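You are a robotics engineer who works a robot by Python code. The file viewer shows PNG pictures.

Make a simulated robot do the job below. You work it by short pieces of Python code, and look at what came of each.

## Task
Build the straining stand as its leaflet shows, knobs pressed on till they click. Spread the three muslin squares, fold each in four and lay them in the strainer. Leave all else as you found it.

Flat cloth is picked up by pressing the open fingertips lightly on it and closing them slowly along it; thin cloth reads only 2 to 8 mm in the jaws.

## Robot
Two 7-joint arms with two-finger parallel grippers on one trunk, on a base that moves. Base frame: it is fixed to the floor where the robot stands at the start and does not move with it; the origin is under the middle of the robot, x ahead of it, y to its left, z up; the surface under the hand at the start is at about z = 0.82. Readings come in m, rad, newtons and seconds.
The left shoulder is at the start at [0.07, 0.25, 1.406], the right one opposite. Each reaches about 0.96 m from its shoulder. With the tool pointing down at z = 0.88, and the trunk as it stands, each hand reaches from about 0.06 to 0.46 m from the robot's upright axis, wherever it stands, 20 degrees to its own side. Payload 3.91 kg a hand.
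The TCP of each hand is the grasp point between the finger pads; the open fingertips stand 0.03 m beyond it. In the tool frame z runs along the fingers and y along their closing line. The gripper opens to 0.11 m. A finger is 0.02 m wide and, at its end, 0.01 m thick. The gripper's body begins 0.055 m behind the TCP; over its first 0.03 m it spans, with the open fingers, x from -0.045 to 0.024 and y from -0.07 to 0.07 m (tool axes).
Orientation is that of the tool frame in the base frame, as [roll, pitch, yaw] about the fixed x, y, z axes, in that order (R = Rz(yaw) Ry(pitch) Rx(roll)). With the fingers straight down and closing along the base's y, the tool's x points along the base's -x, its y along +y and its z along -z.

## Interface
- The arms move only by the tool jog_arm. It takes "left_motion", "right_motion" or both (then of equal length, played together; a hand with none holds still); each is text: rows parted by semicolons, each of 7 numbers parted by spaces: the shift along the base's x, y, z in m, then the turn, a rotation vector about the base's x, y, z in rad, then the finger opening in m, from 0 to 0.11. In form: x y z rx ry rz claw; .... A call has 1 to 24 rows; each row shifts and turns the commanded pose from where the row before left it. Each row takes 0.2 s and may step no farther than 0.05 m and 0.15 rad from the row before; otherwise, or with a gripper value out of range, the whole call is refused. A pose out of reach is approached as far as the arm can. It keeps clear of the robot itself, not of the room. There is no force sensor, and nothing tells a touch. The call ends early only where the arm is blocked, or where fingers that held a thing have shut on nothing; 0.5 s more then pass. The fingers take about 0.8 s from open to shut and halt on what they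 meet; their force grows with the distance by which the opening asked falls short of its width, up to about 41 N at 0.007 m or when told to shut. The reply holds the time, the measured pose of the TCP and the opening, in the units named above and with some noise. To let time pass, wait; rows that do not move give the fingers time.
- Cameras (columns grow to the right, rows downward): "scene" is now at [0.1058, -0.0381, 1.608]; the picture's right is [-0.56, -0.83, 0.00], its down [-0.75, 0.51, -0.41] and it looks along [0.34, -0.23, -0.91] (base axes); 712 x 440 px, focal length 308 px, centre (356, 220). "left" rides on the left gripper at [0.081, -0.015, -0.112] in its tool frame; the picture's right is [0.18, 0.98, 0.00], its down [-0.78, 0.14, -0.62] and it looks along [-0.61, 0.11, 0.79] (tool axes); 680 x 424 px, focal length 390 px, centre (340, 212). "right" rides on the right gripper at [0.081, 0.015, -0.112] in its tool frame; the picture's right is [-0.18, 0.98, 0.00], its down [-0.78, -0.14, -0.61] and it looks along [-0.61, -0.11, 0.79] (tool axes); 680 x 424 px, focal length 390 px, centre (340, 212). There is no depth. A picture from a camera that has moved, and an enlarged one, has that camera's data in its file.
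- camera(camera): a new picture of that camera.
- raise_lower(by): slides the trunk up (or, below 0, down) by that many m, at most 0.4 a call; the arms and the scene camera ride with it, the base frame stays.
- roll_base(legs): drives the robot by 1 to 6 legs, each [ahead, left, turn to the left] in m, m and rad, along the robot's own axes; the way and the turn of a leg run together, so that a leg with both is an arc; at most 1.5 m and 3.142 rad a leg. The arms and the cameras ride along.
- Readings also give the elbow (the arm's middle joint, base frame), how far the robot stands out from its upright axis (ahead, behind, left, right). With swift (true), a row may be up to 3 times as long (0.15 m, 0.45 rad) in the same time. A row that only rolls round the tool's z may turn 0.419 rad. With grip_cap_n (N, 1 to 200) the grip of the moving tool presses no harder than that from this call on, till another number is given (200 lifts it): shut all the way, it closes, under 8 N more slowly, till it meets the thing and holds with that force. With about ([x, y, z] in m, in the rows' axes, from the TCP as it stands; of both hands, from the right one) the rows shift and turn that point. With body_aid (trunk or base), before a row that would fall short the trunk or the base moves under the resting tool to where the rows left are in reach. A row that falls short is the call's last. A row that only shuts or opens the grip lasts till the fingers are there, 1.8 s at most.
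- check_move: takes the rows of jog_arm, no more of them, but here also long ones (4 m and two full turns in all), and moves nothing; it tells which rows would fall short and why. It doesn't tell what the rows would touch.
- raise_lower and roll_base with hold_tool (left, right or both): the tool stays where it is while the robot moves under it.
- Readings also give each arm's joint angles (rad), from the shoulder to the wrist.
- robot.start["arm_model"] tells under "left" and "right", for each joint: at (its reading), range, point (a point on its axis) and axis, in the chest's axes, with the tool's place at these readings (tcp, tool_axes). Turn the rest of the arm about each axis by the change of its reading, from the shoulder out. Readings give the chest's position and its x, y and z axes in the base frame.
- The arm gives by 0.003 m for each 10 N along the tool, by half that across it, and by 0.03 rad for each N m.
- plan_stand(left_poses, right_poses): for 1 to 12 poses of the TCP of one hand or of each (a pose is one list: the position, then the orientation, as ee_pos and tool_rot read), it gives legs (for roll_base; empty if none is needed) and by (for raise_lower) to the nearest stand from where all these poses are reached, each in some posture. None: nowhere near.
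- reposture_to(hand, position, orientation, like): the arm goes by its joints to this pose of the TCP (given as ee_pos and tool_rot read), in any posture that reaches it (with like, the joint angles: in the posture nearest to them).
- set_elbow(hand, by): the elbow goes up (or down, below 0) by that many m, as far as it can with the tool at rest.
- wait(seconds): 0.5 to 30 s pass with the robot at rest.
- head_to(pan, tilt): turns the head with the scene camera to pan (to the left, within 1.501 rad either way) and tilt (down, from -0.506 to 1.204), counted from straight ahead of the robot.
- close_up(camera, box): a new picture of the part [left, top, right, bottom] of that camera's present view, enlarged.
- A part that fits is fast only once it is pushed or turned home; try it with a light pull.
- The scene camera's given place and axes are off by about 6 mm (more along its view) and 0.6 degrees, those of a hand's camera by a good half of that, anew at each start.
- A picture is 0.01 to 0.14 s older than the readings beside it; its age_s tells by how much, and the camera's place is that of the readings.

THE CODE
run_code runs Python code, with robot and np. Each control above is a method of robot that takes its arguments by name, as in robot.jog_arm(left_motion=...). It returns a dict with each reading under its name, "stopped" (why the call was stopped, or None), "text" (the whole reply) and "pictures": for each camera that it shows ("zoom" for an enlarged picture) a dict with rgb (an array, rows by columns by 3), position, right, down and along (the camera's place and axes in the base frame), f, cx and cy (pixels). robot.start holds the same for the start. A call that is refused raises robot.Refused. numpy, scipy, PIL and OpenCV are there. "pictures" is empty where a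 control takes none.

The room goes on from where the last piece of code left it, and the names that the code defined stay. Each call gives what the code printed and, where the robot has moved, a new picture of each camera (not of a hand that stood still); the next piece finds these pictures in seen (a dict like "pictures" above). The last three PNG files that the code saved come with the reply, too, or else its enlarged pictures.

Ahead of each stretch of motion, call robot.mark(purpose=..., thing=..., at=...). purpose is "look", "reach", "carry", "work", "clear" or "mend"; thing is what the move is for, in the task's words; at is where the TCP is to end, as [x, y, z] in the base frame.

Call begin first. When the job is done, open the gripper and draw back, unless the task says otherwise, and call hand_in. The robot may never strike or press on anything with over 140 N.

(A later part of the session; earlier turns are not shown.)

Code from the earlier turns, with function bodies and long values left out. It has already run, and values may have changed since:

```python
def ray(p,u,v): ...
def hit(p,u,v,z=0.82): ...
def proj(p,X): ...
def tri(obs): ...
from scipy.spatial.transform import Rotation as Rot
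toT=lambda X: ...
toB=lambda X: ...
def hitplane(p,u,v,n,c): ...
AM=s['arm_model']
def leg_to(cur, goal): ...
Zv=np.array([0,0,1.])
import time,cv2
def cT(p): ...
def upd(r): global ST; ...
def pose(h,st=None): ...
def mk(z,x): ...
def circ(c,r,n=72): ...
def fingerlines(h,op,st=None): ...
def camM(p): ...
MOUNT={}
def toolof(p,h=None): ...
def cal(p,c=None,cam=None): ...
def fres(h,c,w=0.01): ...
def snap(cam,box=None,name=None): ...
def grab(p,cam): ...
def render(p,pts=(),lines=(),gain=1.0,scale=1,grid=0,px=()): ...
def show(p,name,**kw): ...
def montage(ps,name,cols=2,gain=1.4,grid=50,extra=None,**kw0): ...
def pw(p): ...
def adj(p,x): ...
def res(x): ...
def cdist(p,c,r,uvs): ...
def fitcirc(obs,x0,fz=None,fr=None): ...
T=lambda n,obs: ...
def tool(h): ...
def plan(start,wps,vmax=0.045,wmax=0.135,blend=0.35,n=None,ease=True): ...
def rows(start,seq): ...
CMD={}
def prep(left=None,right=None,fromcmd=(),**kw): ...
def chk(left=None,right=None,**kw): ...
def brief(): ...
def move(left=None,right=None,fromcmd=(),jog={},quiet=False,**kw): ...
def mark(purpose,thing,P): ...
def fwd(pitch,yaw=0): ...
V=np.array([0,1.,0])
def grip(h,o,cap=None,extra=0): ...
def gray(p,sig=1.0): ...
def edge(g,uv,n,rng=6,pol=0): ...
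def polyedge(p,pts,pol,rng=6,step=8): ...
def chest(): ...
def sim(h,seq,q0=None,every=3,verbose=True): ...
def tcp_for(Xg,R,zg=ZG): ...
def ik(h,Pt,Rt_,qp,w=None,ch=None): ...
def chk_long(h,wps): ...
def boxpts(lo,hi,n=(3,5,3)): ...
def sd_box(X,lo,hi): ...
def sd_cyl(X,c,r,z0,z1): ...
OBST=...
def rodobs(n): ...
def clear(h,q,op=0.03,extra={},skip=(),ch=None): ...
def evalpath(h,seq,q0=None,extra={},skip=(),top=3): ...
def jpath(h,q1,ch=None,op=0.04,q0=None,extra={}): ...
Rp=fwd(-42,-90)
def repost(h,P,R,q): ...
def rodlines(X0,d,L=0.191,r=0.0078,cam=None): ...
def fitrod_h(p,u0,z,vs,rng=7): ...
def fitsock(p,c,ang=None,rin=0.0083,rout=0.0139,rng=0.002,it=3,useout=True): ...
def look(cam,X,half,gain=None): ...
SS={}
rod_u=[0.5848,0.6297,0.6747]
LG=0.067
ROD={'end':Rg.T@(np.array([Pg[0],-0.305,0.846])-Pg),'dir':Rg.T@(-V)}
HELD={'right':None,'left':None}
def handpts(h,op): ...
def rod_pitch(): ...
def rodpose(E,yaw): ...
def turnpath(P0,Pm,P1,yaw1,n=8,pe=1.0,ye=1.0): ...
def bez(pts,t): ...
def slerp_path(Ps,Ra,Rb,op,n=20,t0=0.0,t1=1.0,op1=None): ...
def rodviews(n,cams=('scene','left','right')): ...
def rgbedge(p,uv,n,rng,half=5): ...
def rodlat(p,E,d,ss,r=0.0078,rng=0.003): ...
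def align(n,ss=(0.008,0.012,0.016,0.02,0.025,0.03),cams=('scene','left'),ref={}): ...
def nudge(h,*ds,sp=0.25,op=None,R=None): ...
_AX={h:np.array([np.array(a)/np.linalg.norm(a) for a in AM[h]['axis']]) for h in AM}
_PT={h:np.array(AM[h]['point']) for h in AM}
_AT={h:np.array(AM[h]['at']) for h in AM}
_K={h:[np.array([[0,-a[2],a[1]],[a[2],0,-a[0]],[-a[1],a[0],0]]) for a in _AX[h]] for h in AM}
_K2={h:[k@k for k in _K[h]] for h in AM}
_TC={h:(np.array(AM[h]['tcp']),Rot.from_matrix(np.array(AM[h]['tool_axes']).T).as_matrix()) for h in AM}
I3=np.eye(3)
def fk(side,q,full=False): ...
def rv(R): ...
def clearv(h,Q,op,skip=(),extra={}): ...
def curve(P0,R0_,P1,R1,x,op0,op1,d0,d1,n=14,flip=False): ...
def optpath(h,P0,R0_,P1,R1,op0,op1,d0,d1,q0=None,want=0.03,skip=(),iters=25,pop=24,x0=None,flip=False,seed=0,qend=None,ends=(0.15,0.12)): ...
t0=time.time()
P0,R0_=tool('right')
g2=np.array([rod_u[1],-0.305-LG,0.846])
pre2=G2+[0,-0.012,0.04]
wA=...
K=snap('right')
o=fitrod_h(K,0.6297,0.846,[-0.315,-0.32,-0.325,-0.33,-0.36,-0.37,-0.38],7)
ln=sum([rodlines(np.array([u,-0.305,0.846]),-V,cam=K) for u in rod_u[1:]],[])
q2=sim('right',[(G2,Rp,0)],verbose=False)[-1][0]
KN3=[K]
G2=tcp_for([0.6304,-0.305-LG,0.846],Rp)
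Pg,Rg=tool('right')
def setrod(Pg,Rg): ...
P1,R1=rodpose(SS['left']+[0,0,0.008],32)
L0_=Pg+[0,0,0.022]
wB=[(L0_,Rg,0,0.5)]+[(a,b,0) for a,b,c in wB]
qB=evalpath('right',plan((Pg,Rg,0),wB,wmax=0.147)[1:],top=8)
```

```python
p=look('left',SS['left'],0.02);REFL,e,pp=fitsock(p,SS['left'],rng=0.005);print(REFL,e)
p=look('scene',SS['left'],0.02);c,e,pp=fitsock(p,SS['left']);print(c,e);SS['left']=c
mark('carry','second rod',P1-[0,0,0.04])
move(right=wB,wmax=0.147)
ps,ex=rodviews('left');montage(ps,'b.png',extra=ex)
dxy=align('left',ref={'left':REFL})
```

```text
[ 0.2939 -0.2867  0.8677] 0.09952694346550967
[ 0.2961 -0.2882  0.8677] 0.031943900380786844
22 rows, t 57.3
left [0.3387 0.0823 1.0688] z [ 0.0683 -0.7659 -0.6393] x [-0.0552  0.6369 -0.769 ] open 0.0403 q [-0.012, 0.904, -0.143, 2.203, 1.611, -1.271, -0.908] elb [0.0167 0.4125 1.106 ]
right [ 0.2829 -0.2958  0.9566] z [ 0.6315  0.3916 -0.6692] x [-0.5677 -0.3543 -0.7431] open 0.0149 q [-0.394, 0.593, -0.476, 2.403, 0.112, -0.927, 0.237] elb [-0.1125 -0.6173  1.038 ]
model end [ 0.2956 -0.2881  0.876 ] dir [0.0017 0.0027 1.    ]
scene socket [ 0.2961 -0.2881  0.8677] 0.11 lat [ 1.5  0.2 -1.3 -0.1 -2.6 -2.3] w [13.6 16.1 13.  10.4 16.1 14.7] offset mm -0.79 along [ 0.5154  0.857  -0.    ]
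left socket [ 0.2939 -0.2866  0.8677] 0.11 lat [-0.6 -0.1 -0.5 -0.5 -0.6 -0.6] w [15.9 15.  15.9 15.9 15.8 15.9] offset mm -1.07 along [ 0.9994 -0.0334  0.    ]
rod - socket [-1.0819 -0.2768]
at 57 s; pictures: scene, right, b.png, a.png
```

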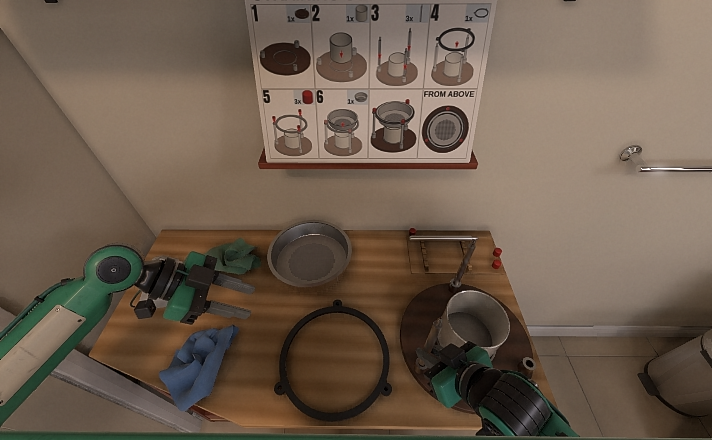

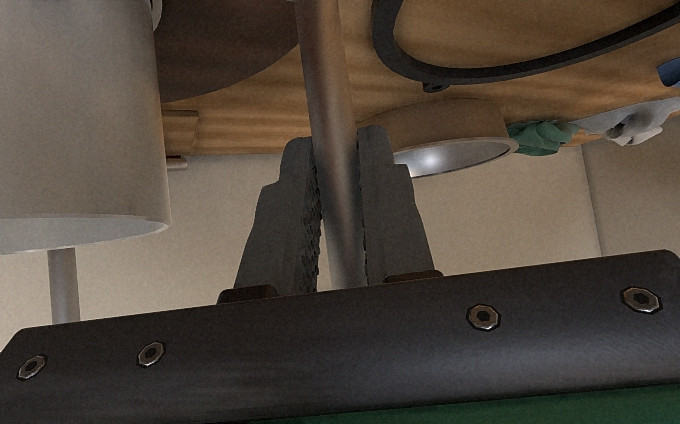

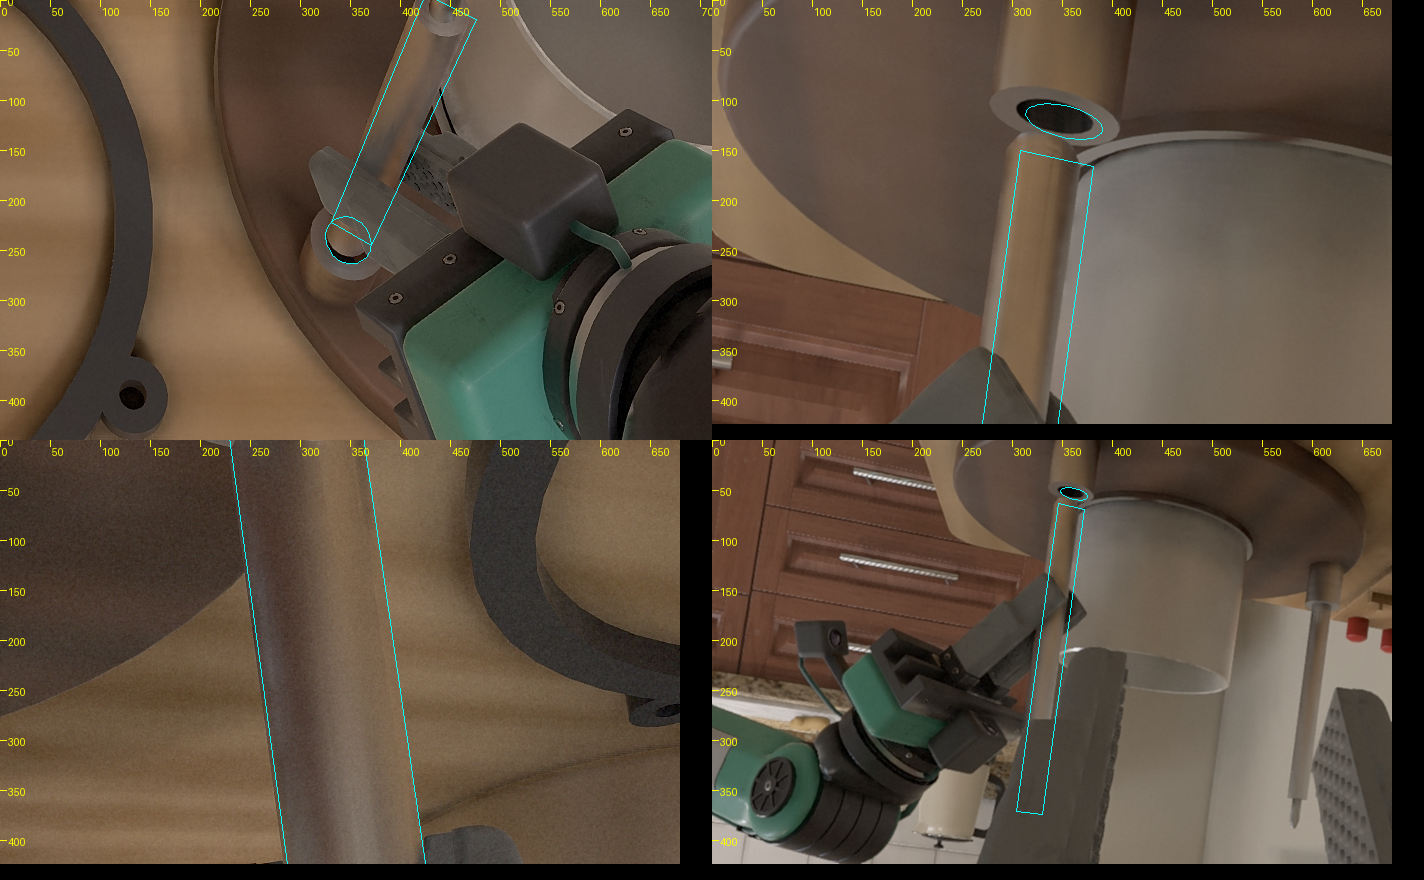

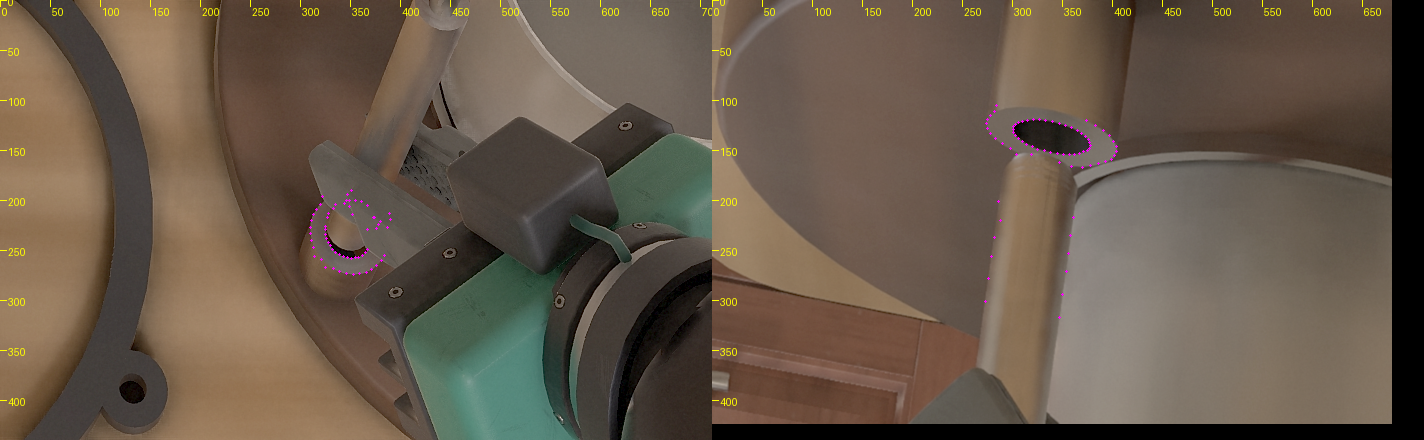

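```python
P,R=tool('right');E=P+R@ROD['end'];d=R@ROD['dir']
X,e=tri([(ps[0],(532,198)),(ps[3],(258,303))]);print('block',R.T@(X-P),e)
p=look('scene',SS['left']+[0,0,0.08],0.02)
nn,o,px=rodlat(p,E,d,np.arange(0.09,0.18,0.01),r=0.008,rng=0.0025);print(nn,np.round(o*1000,1).T,(E-SS['left'])@nn)
uv=proj(p,SS['left']);im=render(p,gain=1.8,scale=5,lines=[circ(E,0.0063)]).crop((int(uv[0]*5-250),int(uv[1]*5-250),int(uv[0]*5+250),int(uv[1]*5+250)));im.save('b.png')
show(p,'a.png',px=px,gain=1.6,scale=2)
```

```text
block [-0.0318  0.0019 -0.0721] [array([-0.2,  4.1]), array([1.6, 1. ])]
[ 0.5156  0.8568 -0.    ] [[ 1.4  1.4  1.4  1.5  0.2  1.5  1.8  1.6  2. ]
 [16.  15.9 16.  16.  18.7 16.  15.6 16.1 15.4]] -0.0001128468117288934
at 57 s; pictures: b.png, a.png
```

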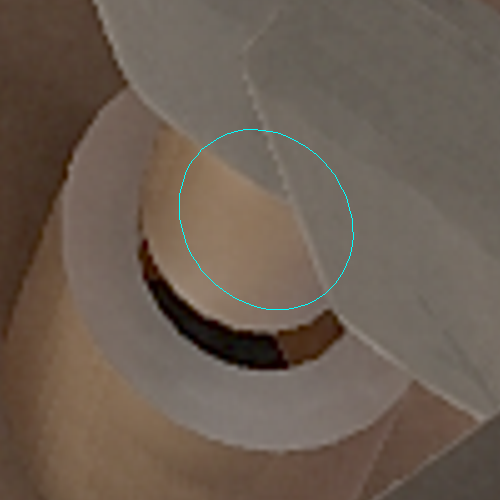

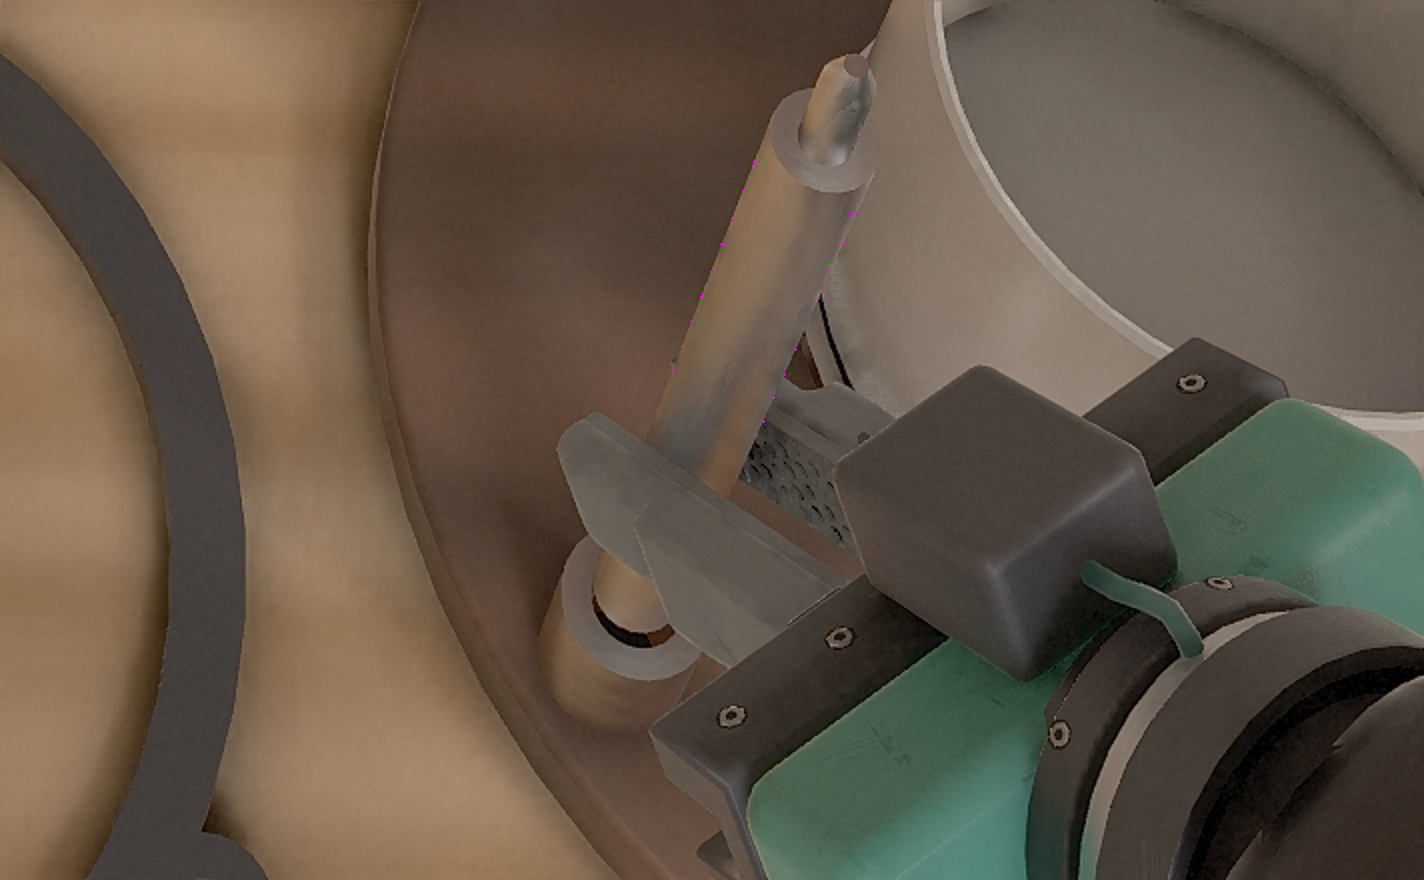

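```python
def insert(corr):
    mark('work','rod',CMD['right'][0]-[0,0,0.04])
    nudge('right',[corr[0],corr[1],-0.004],[0,0,-0.013],sp=0.2)
    lag=tool('right')[0]-CMD['right'][0]
    if lag[2]>0.0015: print('resistance');return False
    nudge('right',[0,0,-0.020],[0,0,-0.007],sp=0.25)
    P,R=tool('right');print('end',P+R@ROD['end']);return True
ok=insert([0.001,-0.0017])
ps,ex=rodviews('left',('scene','left'));montage(ps,'b.png',extra=ex)
```

```text
right cmd [ 0.2842 -0.2979  0.9393] meas-cmd mm [-0.   0.   0.7] rot [-0.002  0.001 -0.002] open 0.0149 t 58.0
right cmd [ 0.2842 -0.2979  0.9123] meas-cmd mm [-0.9  0.   4.8] rot [ 0.003 -0.005 -0.003] open 0.0149 t 59.1
end [ 0.2965 -0.2896  0.8366]
model end [ 0.2965 -0.2896  0.8366] dir [-0.0048 -0.0025  1.    ]
at 59 s; pictures: scene, right, b.png
```

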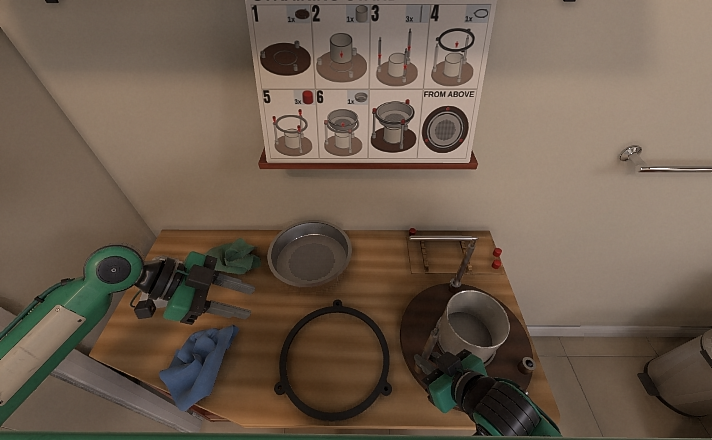

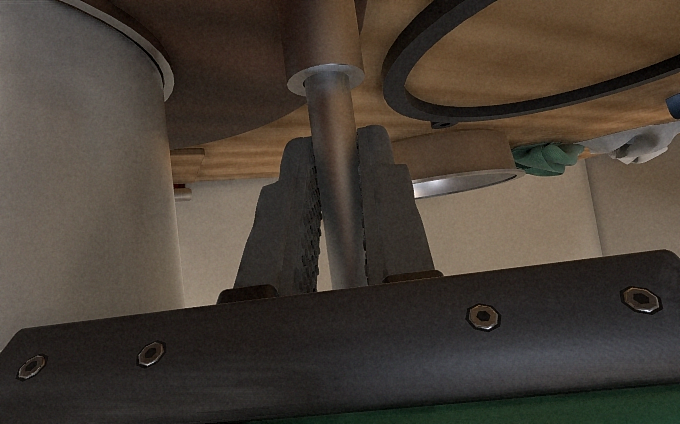

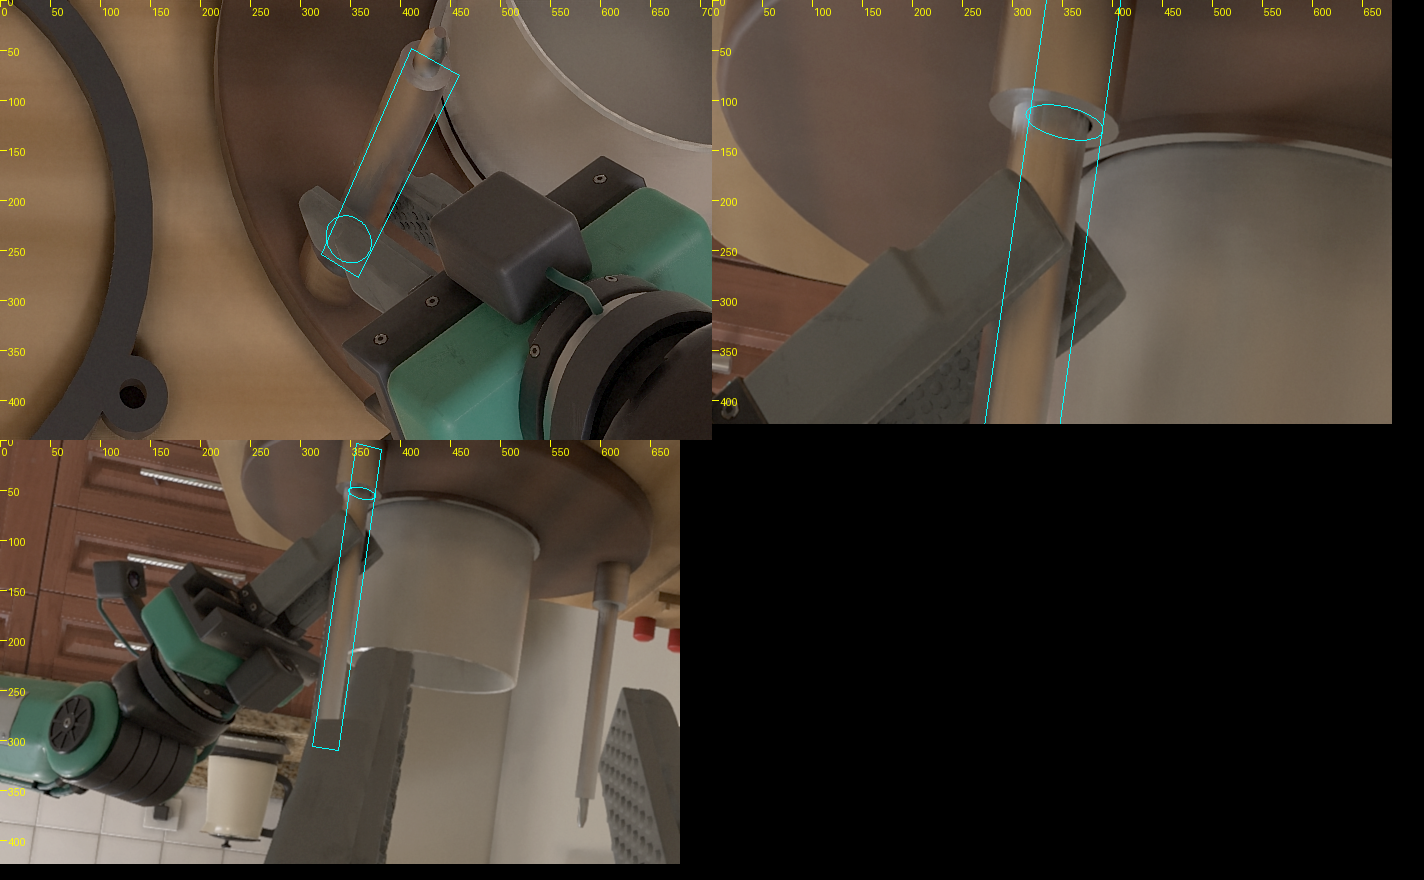

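```python
def handpts(h,op):
    t,M=MOUNT[h]
    d={'cam':t+boxpts([-0.021,-0.021,-0.035],[0.021,0.021,0.002],(3,3,3))@M.T}
    body=np.r_[boxpts([-0.026,-0.057,-0.11],[0.024,0.057,-0.055],(3,11,4)),boxpts([-0.046,-0.018,-0.092],[-0.024,0.018,-0.055],(2,3,3)),boxpts([0.03,-0.01,-0.135],[0.07,0.02,-0.11],(3,2,2))]
    car=np.r_[boxpts([-0.012,op/2,-0.075],[0.022,op/2+0.016,-0.05],(2,2,2)),boxpts([-0.012,-op/2-0.016,-0.075],[0.022,-op/2,-0.05],(2,2,2))]
    d['body']=np.r_[body,car]
    d['fing']=np.r_[boxpts([-0.01,op/2,-0.05],[0.01,op/2+0.012,0.03],(2,2,6)),boxpts([-0.01,-op/2-0.012,-0.05],[0.01,-op/2,0.03],(2,2,6))]
    if HELD[h] is not None: d['held']=HELD[h]
    return d
mark('clear','second rod',CMD['right'][0]+[-0.04,-0.03,0.03])
nudge('right',[0,0,0.004],op=0.035,sp=1)
HELD['right']=None;OBST['r2']=rodobs('left')
Rp3=Rot.from_rotvec(V*np.radians(-6)).as_matrix()@Rp
G3=tcp_for([0.6752,-0.305-LG,0.846],Rp3,0.0215);pre3=G3+[-0.004,-0.012,0.04]
P0,R0_=tool('right')
wA,xA=optpath('right',P0,R0_,pre3,Rp3,0.035,0.028,-R0_[:,2]*0.10,[-0.02,-0.05,0.08],x0=[-0.02,-0.15,0.15,-0.05,-0.4,0.15,0.3,0,0,-0.2],iters=30,want=0.03)
qA=evalpath('right',plan((P0,R0_,0.035),wA,wmax=0.147),top=8)
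evalpath('right',[(G3,Rp3,0.028)],qA,top=6)
chk(right=wA,wmax=0.147)
```

```text
right cmd [ 0.2842 -0.2979  0.9163] meas-cmd mm [-0.7  0.3 -0.2] rot [-0.007  0.005 -0.003] open 0.0348 t 59.7
cost 2.08 [-0.29 -0.09  0.04 -0.28 -0.42  0.01  0.17  0.37  0.44  0.16]
   rows 22 err 0.000 jmargin [0.7  0.76 1.99 0.11 1.16 0.26 1.58] qend [ 0.84  0.36 -0.55  0.69  1.39 -1.35  1.42] elb [ 0.29 -0.53  1.12] [(('fing', 'r2'), 0.008), (('body', 'wall'), 0.014), (('fing', 'rack'), 0.015), (('body', 'r2'), 0.023), (('fing', 'sleft'), 0.026), (('wrist', 'wall'), 0.031), (('body', 'jar'), 0.032), (('fore', 'wall'), 0.032)]
   rows 1 err 0.000 jmargin [2.03 0.68 2.01 0.44 1.47 0.72 1.71] qend [ 0.88  0.28 -0.55  0.47  1.39 -1.29  1.29] elb [ 0.31 -0.5   1.12] [(('fing', 'rack'), -0.013), (('body', 'wall'), 0.01), (('fing', 'table'), 0.01), (('body', 'rack'), 0.015), (('wrist', 'wall'), 0.027)]
22 rows: every row is in reach
at 60 s; pictures: scene, right
```

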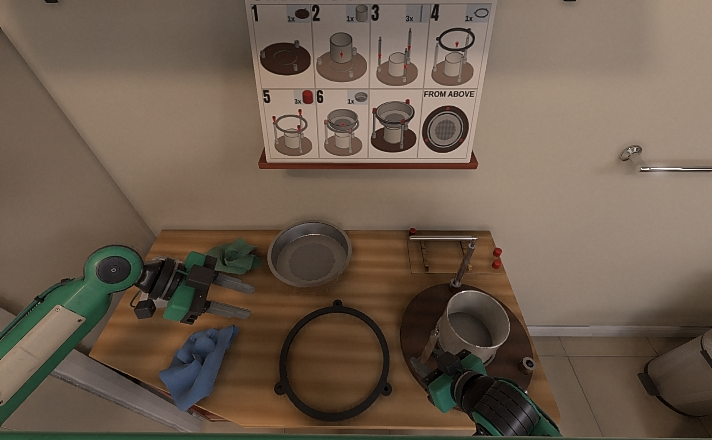

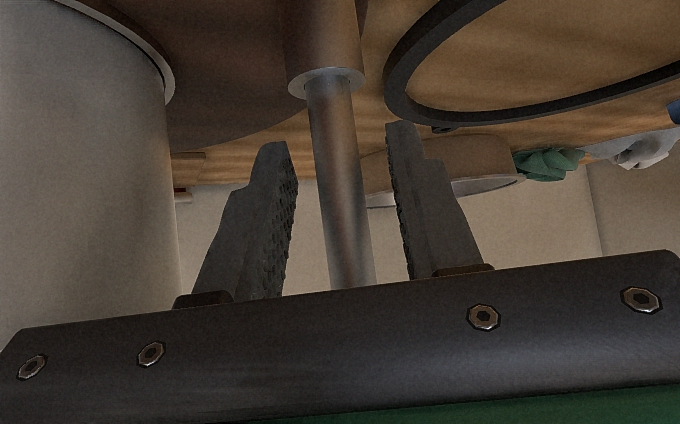

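```python
mark('reach','third rod',G3)
move(right=wA,wmax=0.147)
K=snap('right');KN3.append(K)
o=fitrod_h(K,0.6752,0.846,[-0.315,-0.32,-0.325,-0.33,-0.36,-0.37,-0.38],7);print(o[:,:3])
ln=rodlines(np.array([0.6752,-0.305,0.846]),-V,cam=K)
show(K,'a.png',lines=ln,gain=1.3,scale=2,px=list(o[:,3:5])+list(o[:,5:7]),grid=50)
```

```text
22 rows, t 64.6
left [0.3387 0.0824 1.0691] z [ 0.0684 -0.766  -0.6392] x [-0.0551  0.6368 -0.7691] open 0.0403 q [-0.021, 0.908, -0.138, 2.21, 1.611, -1.269, -0.908] elb [0.0143 0.4124 1.107 ]
right [ 0.671  -0.3982  0.9027] z [ 0.077   0.6674 -0.7407] x [-0.0683  0.7447  0.6639] open 0.0288 q [0.815, 0.363, -0.522, 0.738, 1.363, -1.36, 1.45] elb [ 0.2877 -0.5335  1.11  ]
[[ 0.6768 -0.315   0.0143]
 [ 0.6761 -0.32    0.0153]
 [ 0.6761 -0.325   0.0154]
 [ 0.6759 -0.33    0.0155]
 [ 0.6759 -0.36    0.0155]
 [ 0.6761 -0.37    0.0154]
 [ 0.6767 -0.38    0.0143]]
at 65 s; pictures: scene, right, a.png
```

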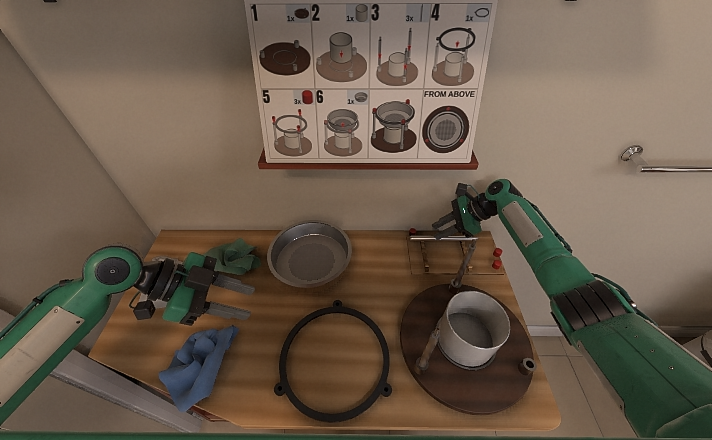

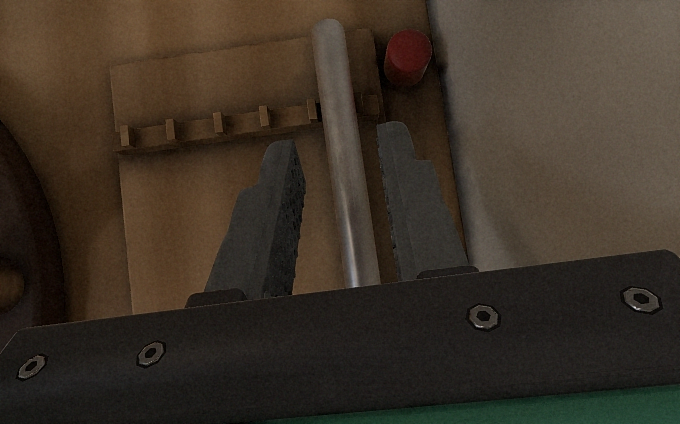

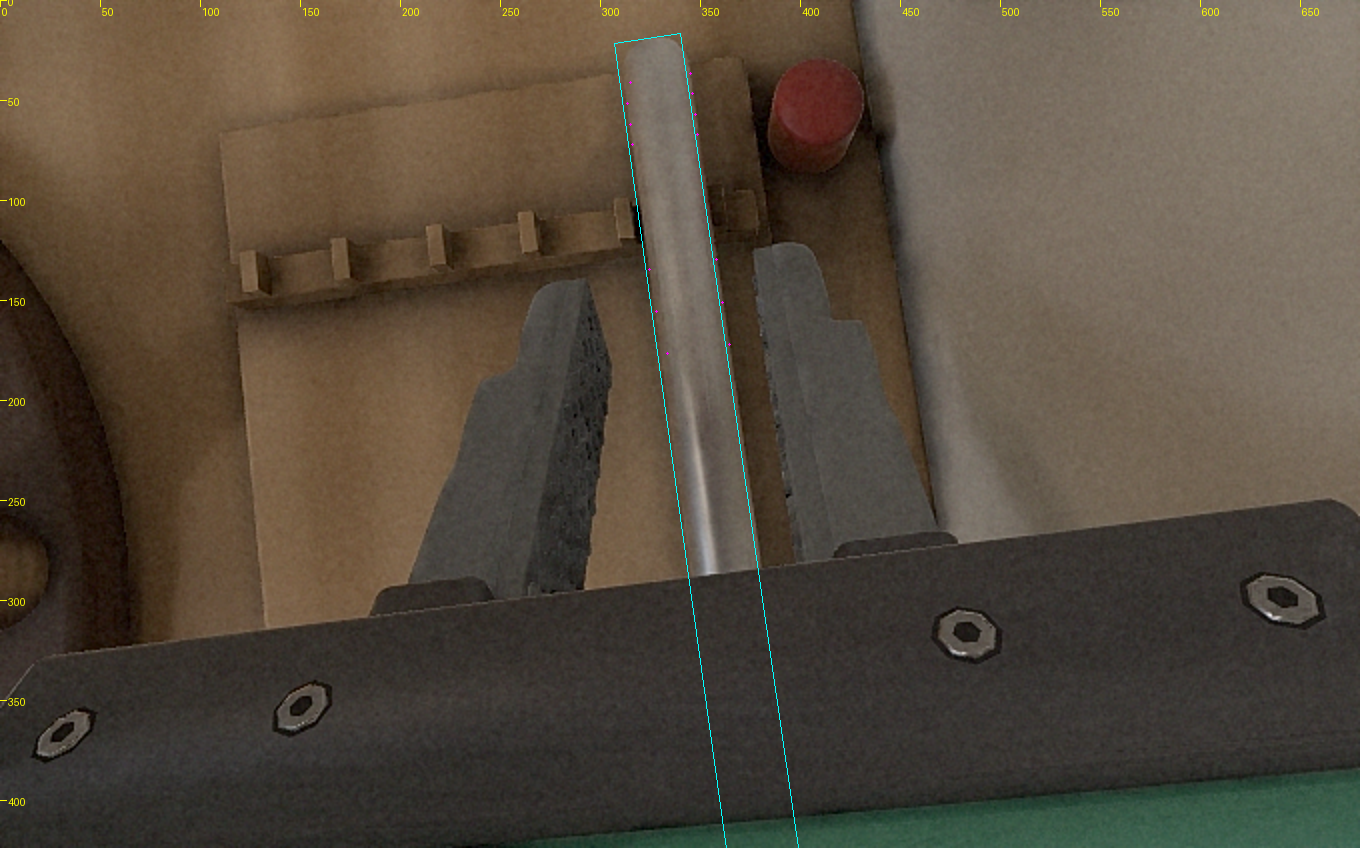

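```python
KN3.append(snap('right',[350,15,470,90]))
p=look('scene',SS['right'],0.02);c,e,pp=fitsock(p,SS['right']);print(c,e);SS['right']=c
G3=tcp_for([0.676,-0.305-0.0655,0.846],Rp3,0.0215)
move(right=[(G3+[-0.001,-0.003,0.015],Rp3,0.028,0.5),(G3,Rp3,0.028,0.35)],quiet=True)
grip('right',0.0)
Pg,Rg=tool('right');print(Pg-G3,Rg[:,2])
def setrod(Pg,Rg,u):
    ROD['end']=Rg.T@(np.array([u,-0.305,0.846])-Pg);ROD['dir']=Rg.T@(-V);print(ROD);ROD['end'][1]=0;ROD['dir'][1]=0;ROD['dir']/=np.linalg.norm(ROD['dir'])
    HELD['right']=ROD['end']+np.linspace(0,0.213,12)[:,None]*ROD['dir']
setrod(Pg,Rg,0.676)
P1,R1=rodpose(SS['right']+[0.0008,-0.0018,0.005],45)
L0_=Pg+[-0.001,0,0.022]
wB,xB=optpath('right',L0_,Rg,P1,R1,0.015,0.015,[-0.03,-0.02,0.1],[0,0,0.12],x0=[-0.05,-0.2,0.1,0.0,-0.1,0.1,0,0,0,0],iters=25,want=0.035)
wB=[(L0_,Rg,0,0.5)]+[(a,b,0) for a,b,c in wB]
qB=evalpath('right',plan((Pg,Rg,0),wB,wmax=0.147)[1:],top=8)
evalpath('right',[(P1-[0,0,0.04],R1,0.015)],qB,top=6)
chk(right=wB,wmax=0.147)
```

```text
[ 0.2968 -0.5244  0.8677] 0.035827158274506776
right opening 0.0149 t 66.3
[-0.001  -0.001  -0.0012] [ 0.0925  0.663  -0.7429]
{'end': array([0.0507, 0.0003, 0.0648]), 'dir': array([-0.7486,  0.007 , -0.663 ])}
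cost 1.78 [-0.08 -0.17  0.08  0.15 -0.06 -0.11  0.21  0.08 -0.1   0.46]
   rows 19 err 0.000 jmargin [0.32 0.75 2.05 0.37 1.31 0.67 1.63] qend [-0.82  0.93  0.3   2.12  1.51 -0.65 -0.89] elb [-0.16 -0.72  1.18] [(('held', 'sright'), 0.005), (('fing', 'rack'), 0.009), (('body', 'wall'), 0.017), (('held', 'rack'), 0.024), (('held', 'plate'), 0.033), (('held', 'r1'), 0.034), (('wrist', 'wall'), 0.036), (('held', 'jar'), 0.039)]
   rows 1 err 0.000 jmargin [0.4  1.3  2.38 0.48 1.34 1.4  2.02] qend [-0.76  0.9   0.19  2.04  1.52 -0.61 -0.98] elb [-0.15 -0.71  1.17] [(('held', 'sright'), -0.012), (('held', 'plate'), -0.007), (('held', 'table'), 0.013), (('fing', 'sright'), 0.018), (('fing', 'plate'), 0.046)]
20 rows: every row is in reach
at 66 s; pictures: scene, right, 261_zoom.png, 263_zoom.png
```

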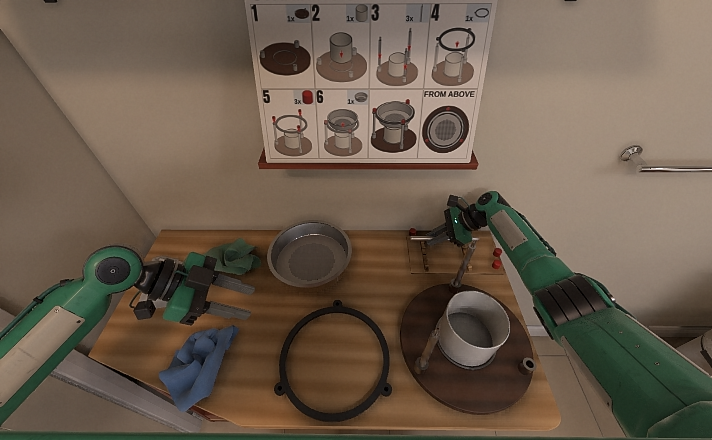

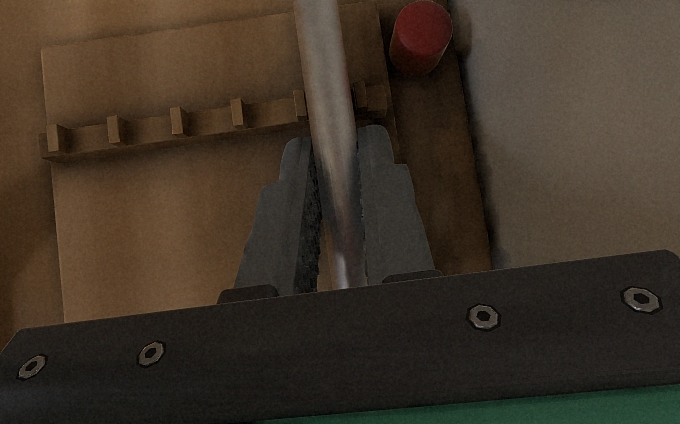

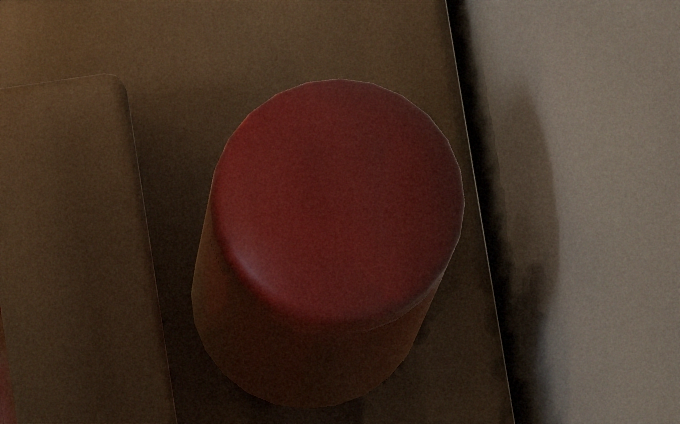

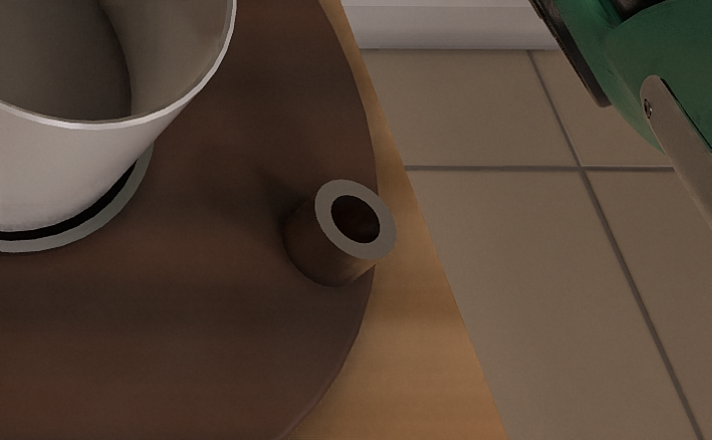

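```python
wB[0]=(Pg+[-0.003,0,0.022],Rg,0,0.5)
mark('carry','third rod',P1-[0,0,0.04])
move(right=wB,wmax=0.147)
P,R=tool('right');E=P+R@ROD['end'];d=R@ROD['dir'];print(E,d,E-SS['right'])
p=look('scene',SS['right']+[0,0,0.04],0.02);p2=snap('right',[255,0,375,75]);p3=look('left',SS['right']+[0,0,0.02],0.03)
nn,o,px=rodlat(p,E,d,np.r_[np.arange(0.01,0.04,0.005),np.arange(0.1,0.18,0.01)],r=0.008,rng=0.0025);print(nn,np.round(o*1000,1).T,(E-SS['right'])@nn)
montage([p,p2,p3],'a.png',gain=1.7,extra=[dict(px=px),dict(lines=[circ(SS['right'],0.0083),circ(SS['right'],0.0139)]+rodlines(E,d,L=0.05,r=0.008,cam=p2)),{}])
```

```text
20 rows, t 70.7
left [0.3389 0.0814 1.0692] z [ 0.0681 -0.7656 -0.6398] x [-0.0553  0.6374 -0.7686] open 0.0403 q [-0.012, 0.904, -0.143, 2.203, 1.611, -1.271, -0.908] elb [0.0167 0.4125 1.106 ]
right [ 0.2878 -0.5369  0.9541] z [ 0.5315  0.519  -0.6694] x [-0.4716 -0.4752 -0.7428] open 0.0149 q [-0.848, 0.956, 0.297, 2.142, 1.478, -0.609, -0.848] elb [-0.1562 -0.7309  1.192 ]
[ 0.2984 -0.5273  0.8731] [0.0006 0.0116 0.9999] [ 0.0016 -0.0029  0.0054]
[ 0.8482  0.5297 -0.    ] [[ 0.9  0.9  0.9  0.9  0.9 -0.8 -0.3 -0.3 -1.2 -0.2 -0.2 -0.1 -0.1 -0. ]
 [13.  13.1 13.1 13.1 19.  14.  15.8 15.8 13.8 15.8 15.8 15.8 15.8 15.9]] -0.00021987716770181472
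at 71 s; pictures: scene, right, a.png
```

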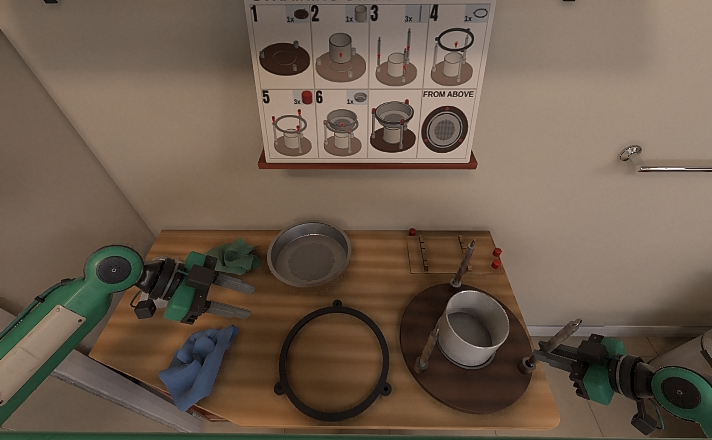

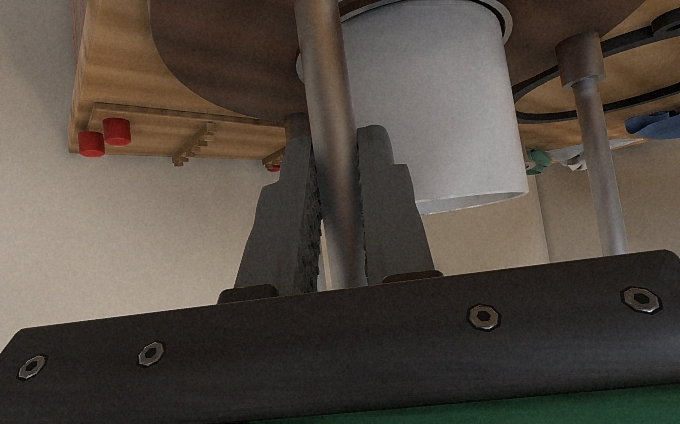

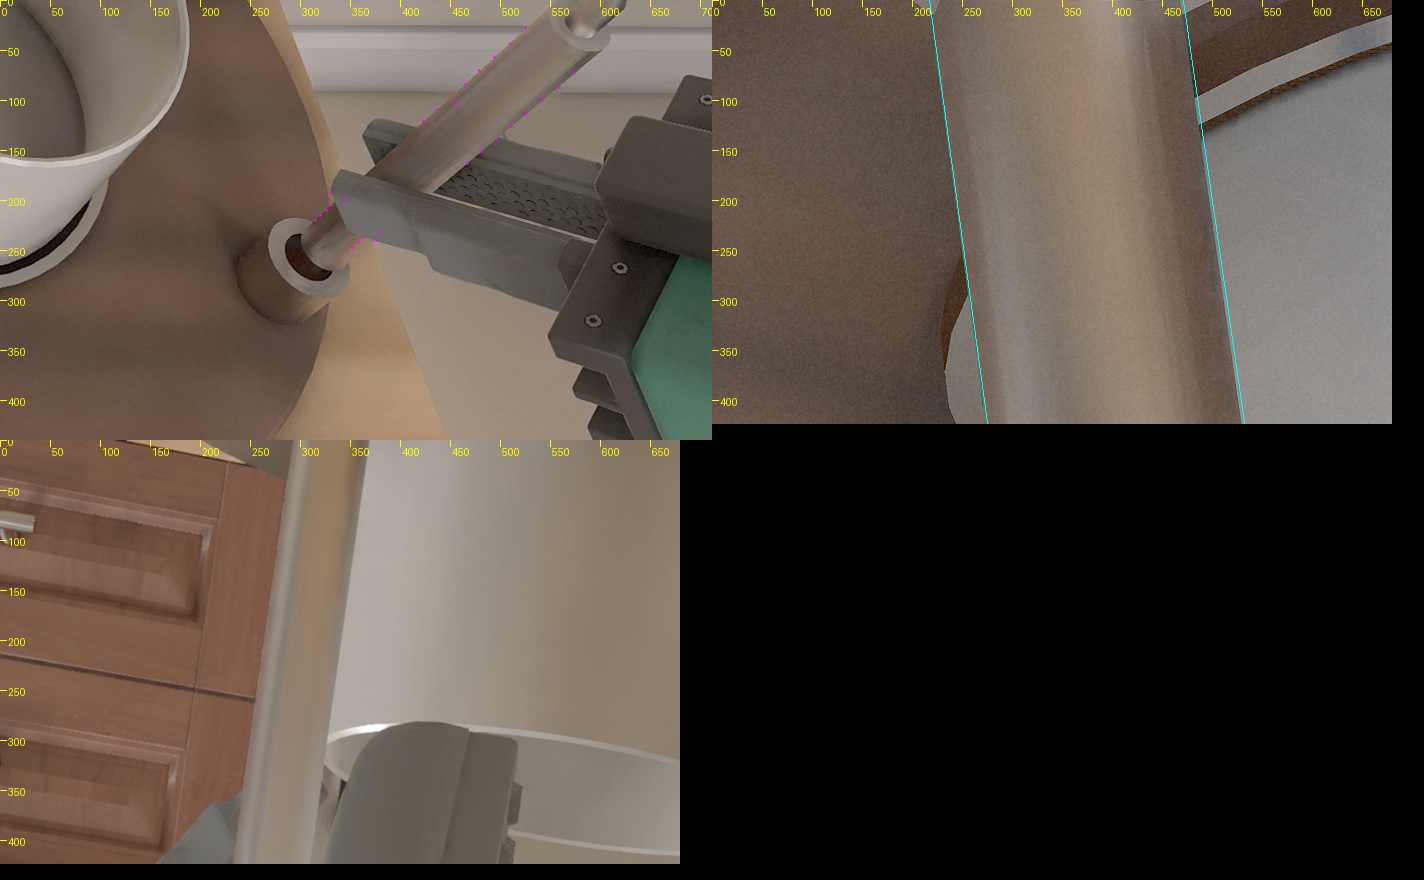

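```python
p2=snap('right',[262,0,376,71])
im=render(p2,gain=1.8,scale=3,grid=50).crop((450,0,1750,200));im.save('b.png')
p=look('scene',E+d*0.191,0.02)
c,e,pp=fitsock(p,E+d*0.191,rin=0.0036,rout=0.008,rng=0.002);print(c-(E+d*0.191),e)
uv=proj(p,E+d*0.191)*4
render(p,gain=1.6,scale=4,lines=[circ(E+d*0.191,0.008)]).crop((int(uv[0]-250),int(uv[1]-250),int(uv[0]+250),int(uv[1]+250))).save('a.png')
p=look('scene',SS['right'],0.02);uv=proj(p,SS['right'])*5
render(p,gain=1.8,scale=5,lines=[circ(E,0.0063),circ(SS['right'],0.0083)]).crop((int(uv[0]-250),int(uv[1]-250),int(uv[0]+250),int(uv[1]+250))).save('c.png')
```

```text
[-0.0002  0.0009  0.    ] 0.7254770323599864
at 71 s; pictures: b.png, a.png, c.png
```

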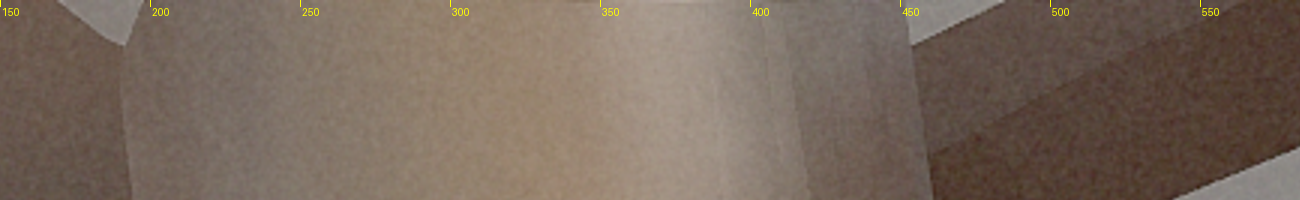

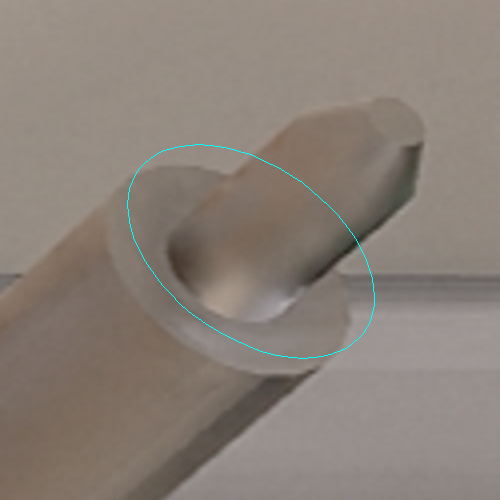

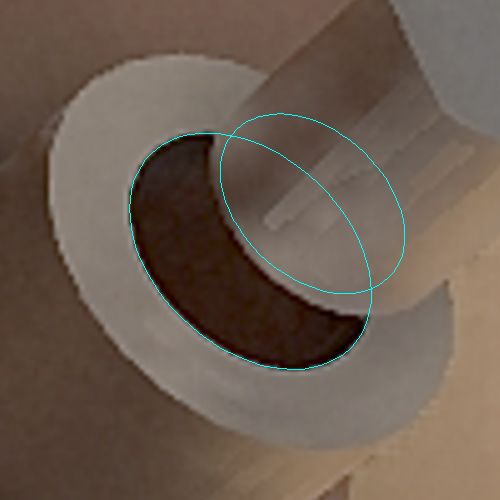

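```python
a,res_=fitcirc([(p2,[(169,0),(191,15),(455,15),(485,0)])],[*SS['right'],0.0139],fz=0.8677,fr=0.0139);print(a,res_)
n2=np.cross(Zv,E-p2['position']);n2/=np.linalg.norm(n2)
nn2,o,px=rodlat(p2,E,d,[0.01,0.012,0.015,0.02],r=0.008,rng=0.001);print(np.round(o*1000,2).T)
off2=(E-a[:3])@n2+np.median(o[:,0]);print(n2,off2,E-a[:3])
dxy=np.linalg.solve(np.array([nn[:2],n2[:2]]),[-0.0007,off2]);print(dxy)
```

```text
[ 0.303  -0.5204  0.8677  0.0139] [ 0.4 -0.3 -0.8  0.8  0.   0. ]
[[-0.16 -0.17 -0.16 -0.18]
 [15.93 15.93 15.93 15.94]]
[-0.627  0.779  0.   ] -0.0026142447344470396 [-0.0047 -0.0069  0.0054]
[ 0.0008 -0.0027]
at 71 s; pictures: none, as the robot has not moved
```

```python
P,R=tool('right');CMD['right']=(P,R)
Rn=Rot.from_rotvec([0.012,-0.002,0]).as_matrix()@R;En=E+[-0.0007,0.0023,-0.002];Pn=En-Rn@ROD['end']
mark('work','third rod',Pn-[0,0,0.035])
move(right=[(Pn,Rn,0,0.15),(Pn-[0,0,0.012],Rn,0,0.2)],fromcmd=['right'],quiet=True)
lag=tool('right')[0]-CMD['right'][0];print(lag)
if lag[2]<0.0015:
    nudge('right',[0,0,-0.020],[0,0,-0.007],sp=0.25)
    P,R=tool('right');print('end',P+R@ROD['end'],R@ROD['dir'])
```

```text
[-0.0002  0.0002  0.0005]
right cmd [ 0.287  -0.5355  0.913 ] meas-cmd mm [-0.2 -0.3  3.9] rot [ 0.001 -0.005 -0.002] open 0.0149 t 72.7
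end [ 0.2979 -0.5252  0.8361] [-0.0061 -0.0017  1.    ]
at 73 s; pictures: scene, right
```

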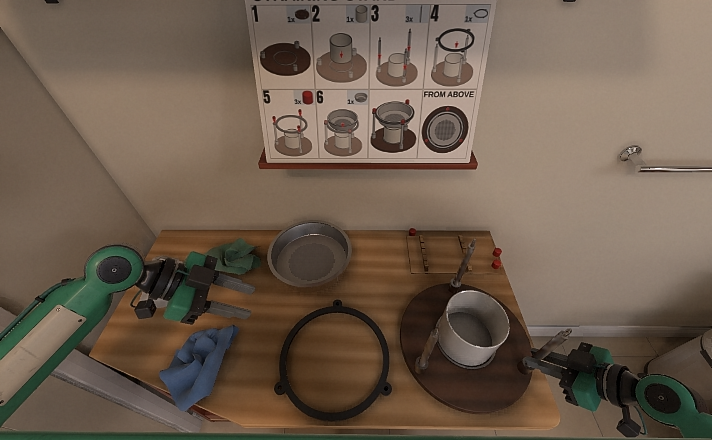

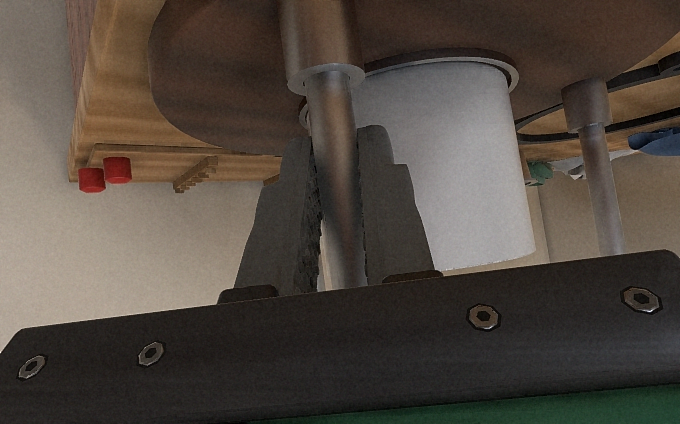

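```python
mark('clear','third rod',[*toB([0.42,-0.63,1.15])] and [0.42,-0.63,1.15])
nudge('right',[0,0,0.0035],op=0.035,sp=1)
HELD['right']=None;OBST['r3']=rodobs('right')
RC=np.array([0.3212,-0.0907,0.829]);RR=0.1216
OBST['ring']=lambda X:np.sqrt((np.linalg.norm(X[:,:2]-RC[:2],axis=1)-RR)**2+(X[:,2]-0.824)**2)-0.008
P0,R0_=tool('right');Pw,Rw=np.array([0.42,-0.64,1.15]),fwd(52,90)
wA,xA=optpath('right',P0,R0_,Pw,Rw,0.035,0.04,-R0_[:,2]*0.15,[0,0,0],iters=12,want=0.04,x0=[0,-0.05,0,0,-0.05,0,0,0,0,0])
evalpath('right',plan((P0,R0_,0.035),wA),top=5)
Rr=fwd(0,0);Gr=RC+[0,RR,0.8505-0.829]
P0,R0_=tool('left')
wL=slerp_path([P0,P0+[0,-0.03,-0.03],Gr+[0,0,0.12],Gr+[0,0,0.05]],R0_,Rr,0.04)
ql=evalpath('left',plan((P0,R0_,0.04),wL)+[(Gr,Rr,0.04)],top=5)
dR=np.array([0.3649-RC[0],-0.4057-RC[1],0])
up=[(Gr+[0,0,0.1],Rr,0),(Gr+[0.01,-0.02,0.25],Rr,0),(Gr+dR+[0,0,0.25],Rr,0),(Gr+dR+[0,0,0.207],Rr,0)]
evalpath('left',plan((Gr,Rr,0.015),up),ql,top=5,skip=('ring',))
```

```text
right cmd [ 0.287  -0.5355  0.9165] meas-cmd mm [-0.3  0.2  0.9] rot [ 0.002 -0.004 -0.002] open 0.0348 t 73.3
cost 0.89 [-0.03 -0.16 -0.19  0.01  0.14 -0.05  0.01  0.04  0.22 -0.18]
   rows 11 err 0.000 jmargin [0.26 1.32 2.17 0.46 0.7  0.38 1.41] qend [ 0.25  1.24 -0.14  1.53  2.16 -1.62 -1.48] elb [ 0.05 -0.78  1.23] [(('fing', 'r3'), 0.008), (('body', 'r3'), 0.036), (('fing', 'sright'), 0.037), (('fing', 'plate'), 0.064), (('wrist', 'r3'), 0.069)]
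   rows 15 err 0.000 jmargin [1.15 0.86 1.95 0.2  1.31 0.14 2.19] qend [ 0.07  0.46 -0.62  1.98  0.42 -1.75  0.72] elb [0.04 0.27 0.99] [(('fing', 'table'), 0.001), (('fing', 'ring'), 0.012), (('upper', 'handle'), 0.048), (('fore', 'handle'), 0.062), (('body', 'ring'), 0.071)]
   rows 15 err 0.000 jmargin [1.24 0.33 1.37 0.22 1.69 0.   1.44] qend [ 0.87 -0.07 -1.17  1.68  0.86 -1.99  1.45] elb [0.31 0.05 1.11] [(('fing', 'table'), 0.024), (('fing', 'r2'), 0.05), (('body', 'r2'), 0.069), (('fing', 'jar'), 0.092), (('wrist', 'r2'), 0.094)]
at 73 s; pictures: scene, right
```

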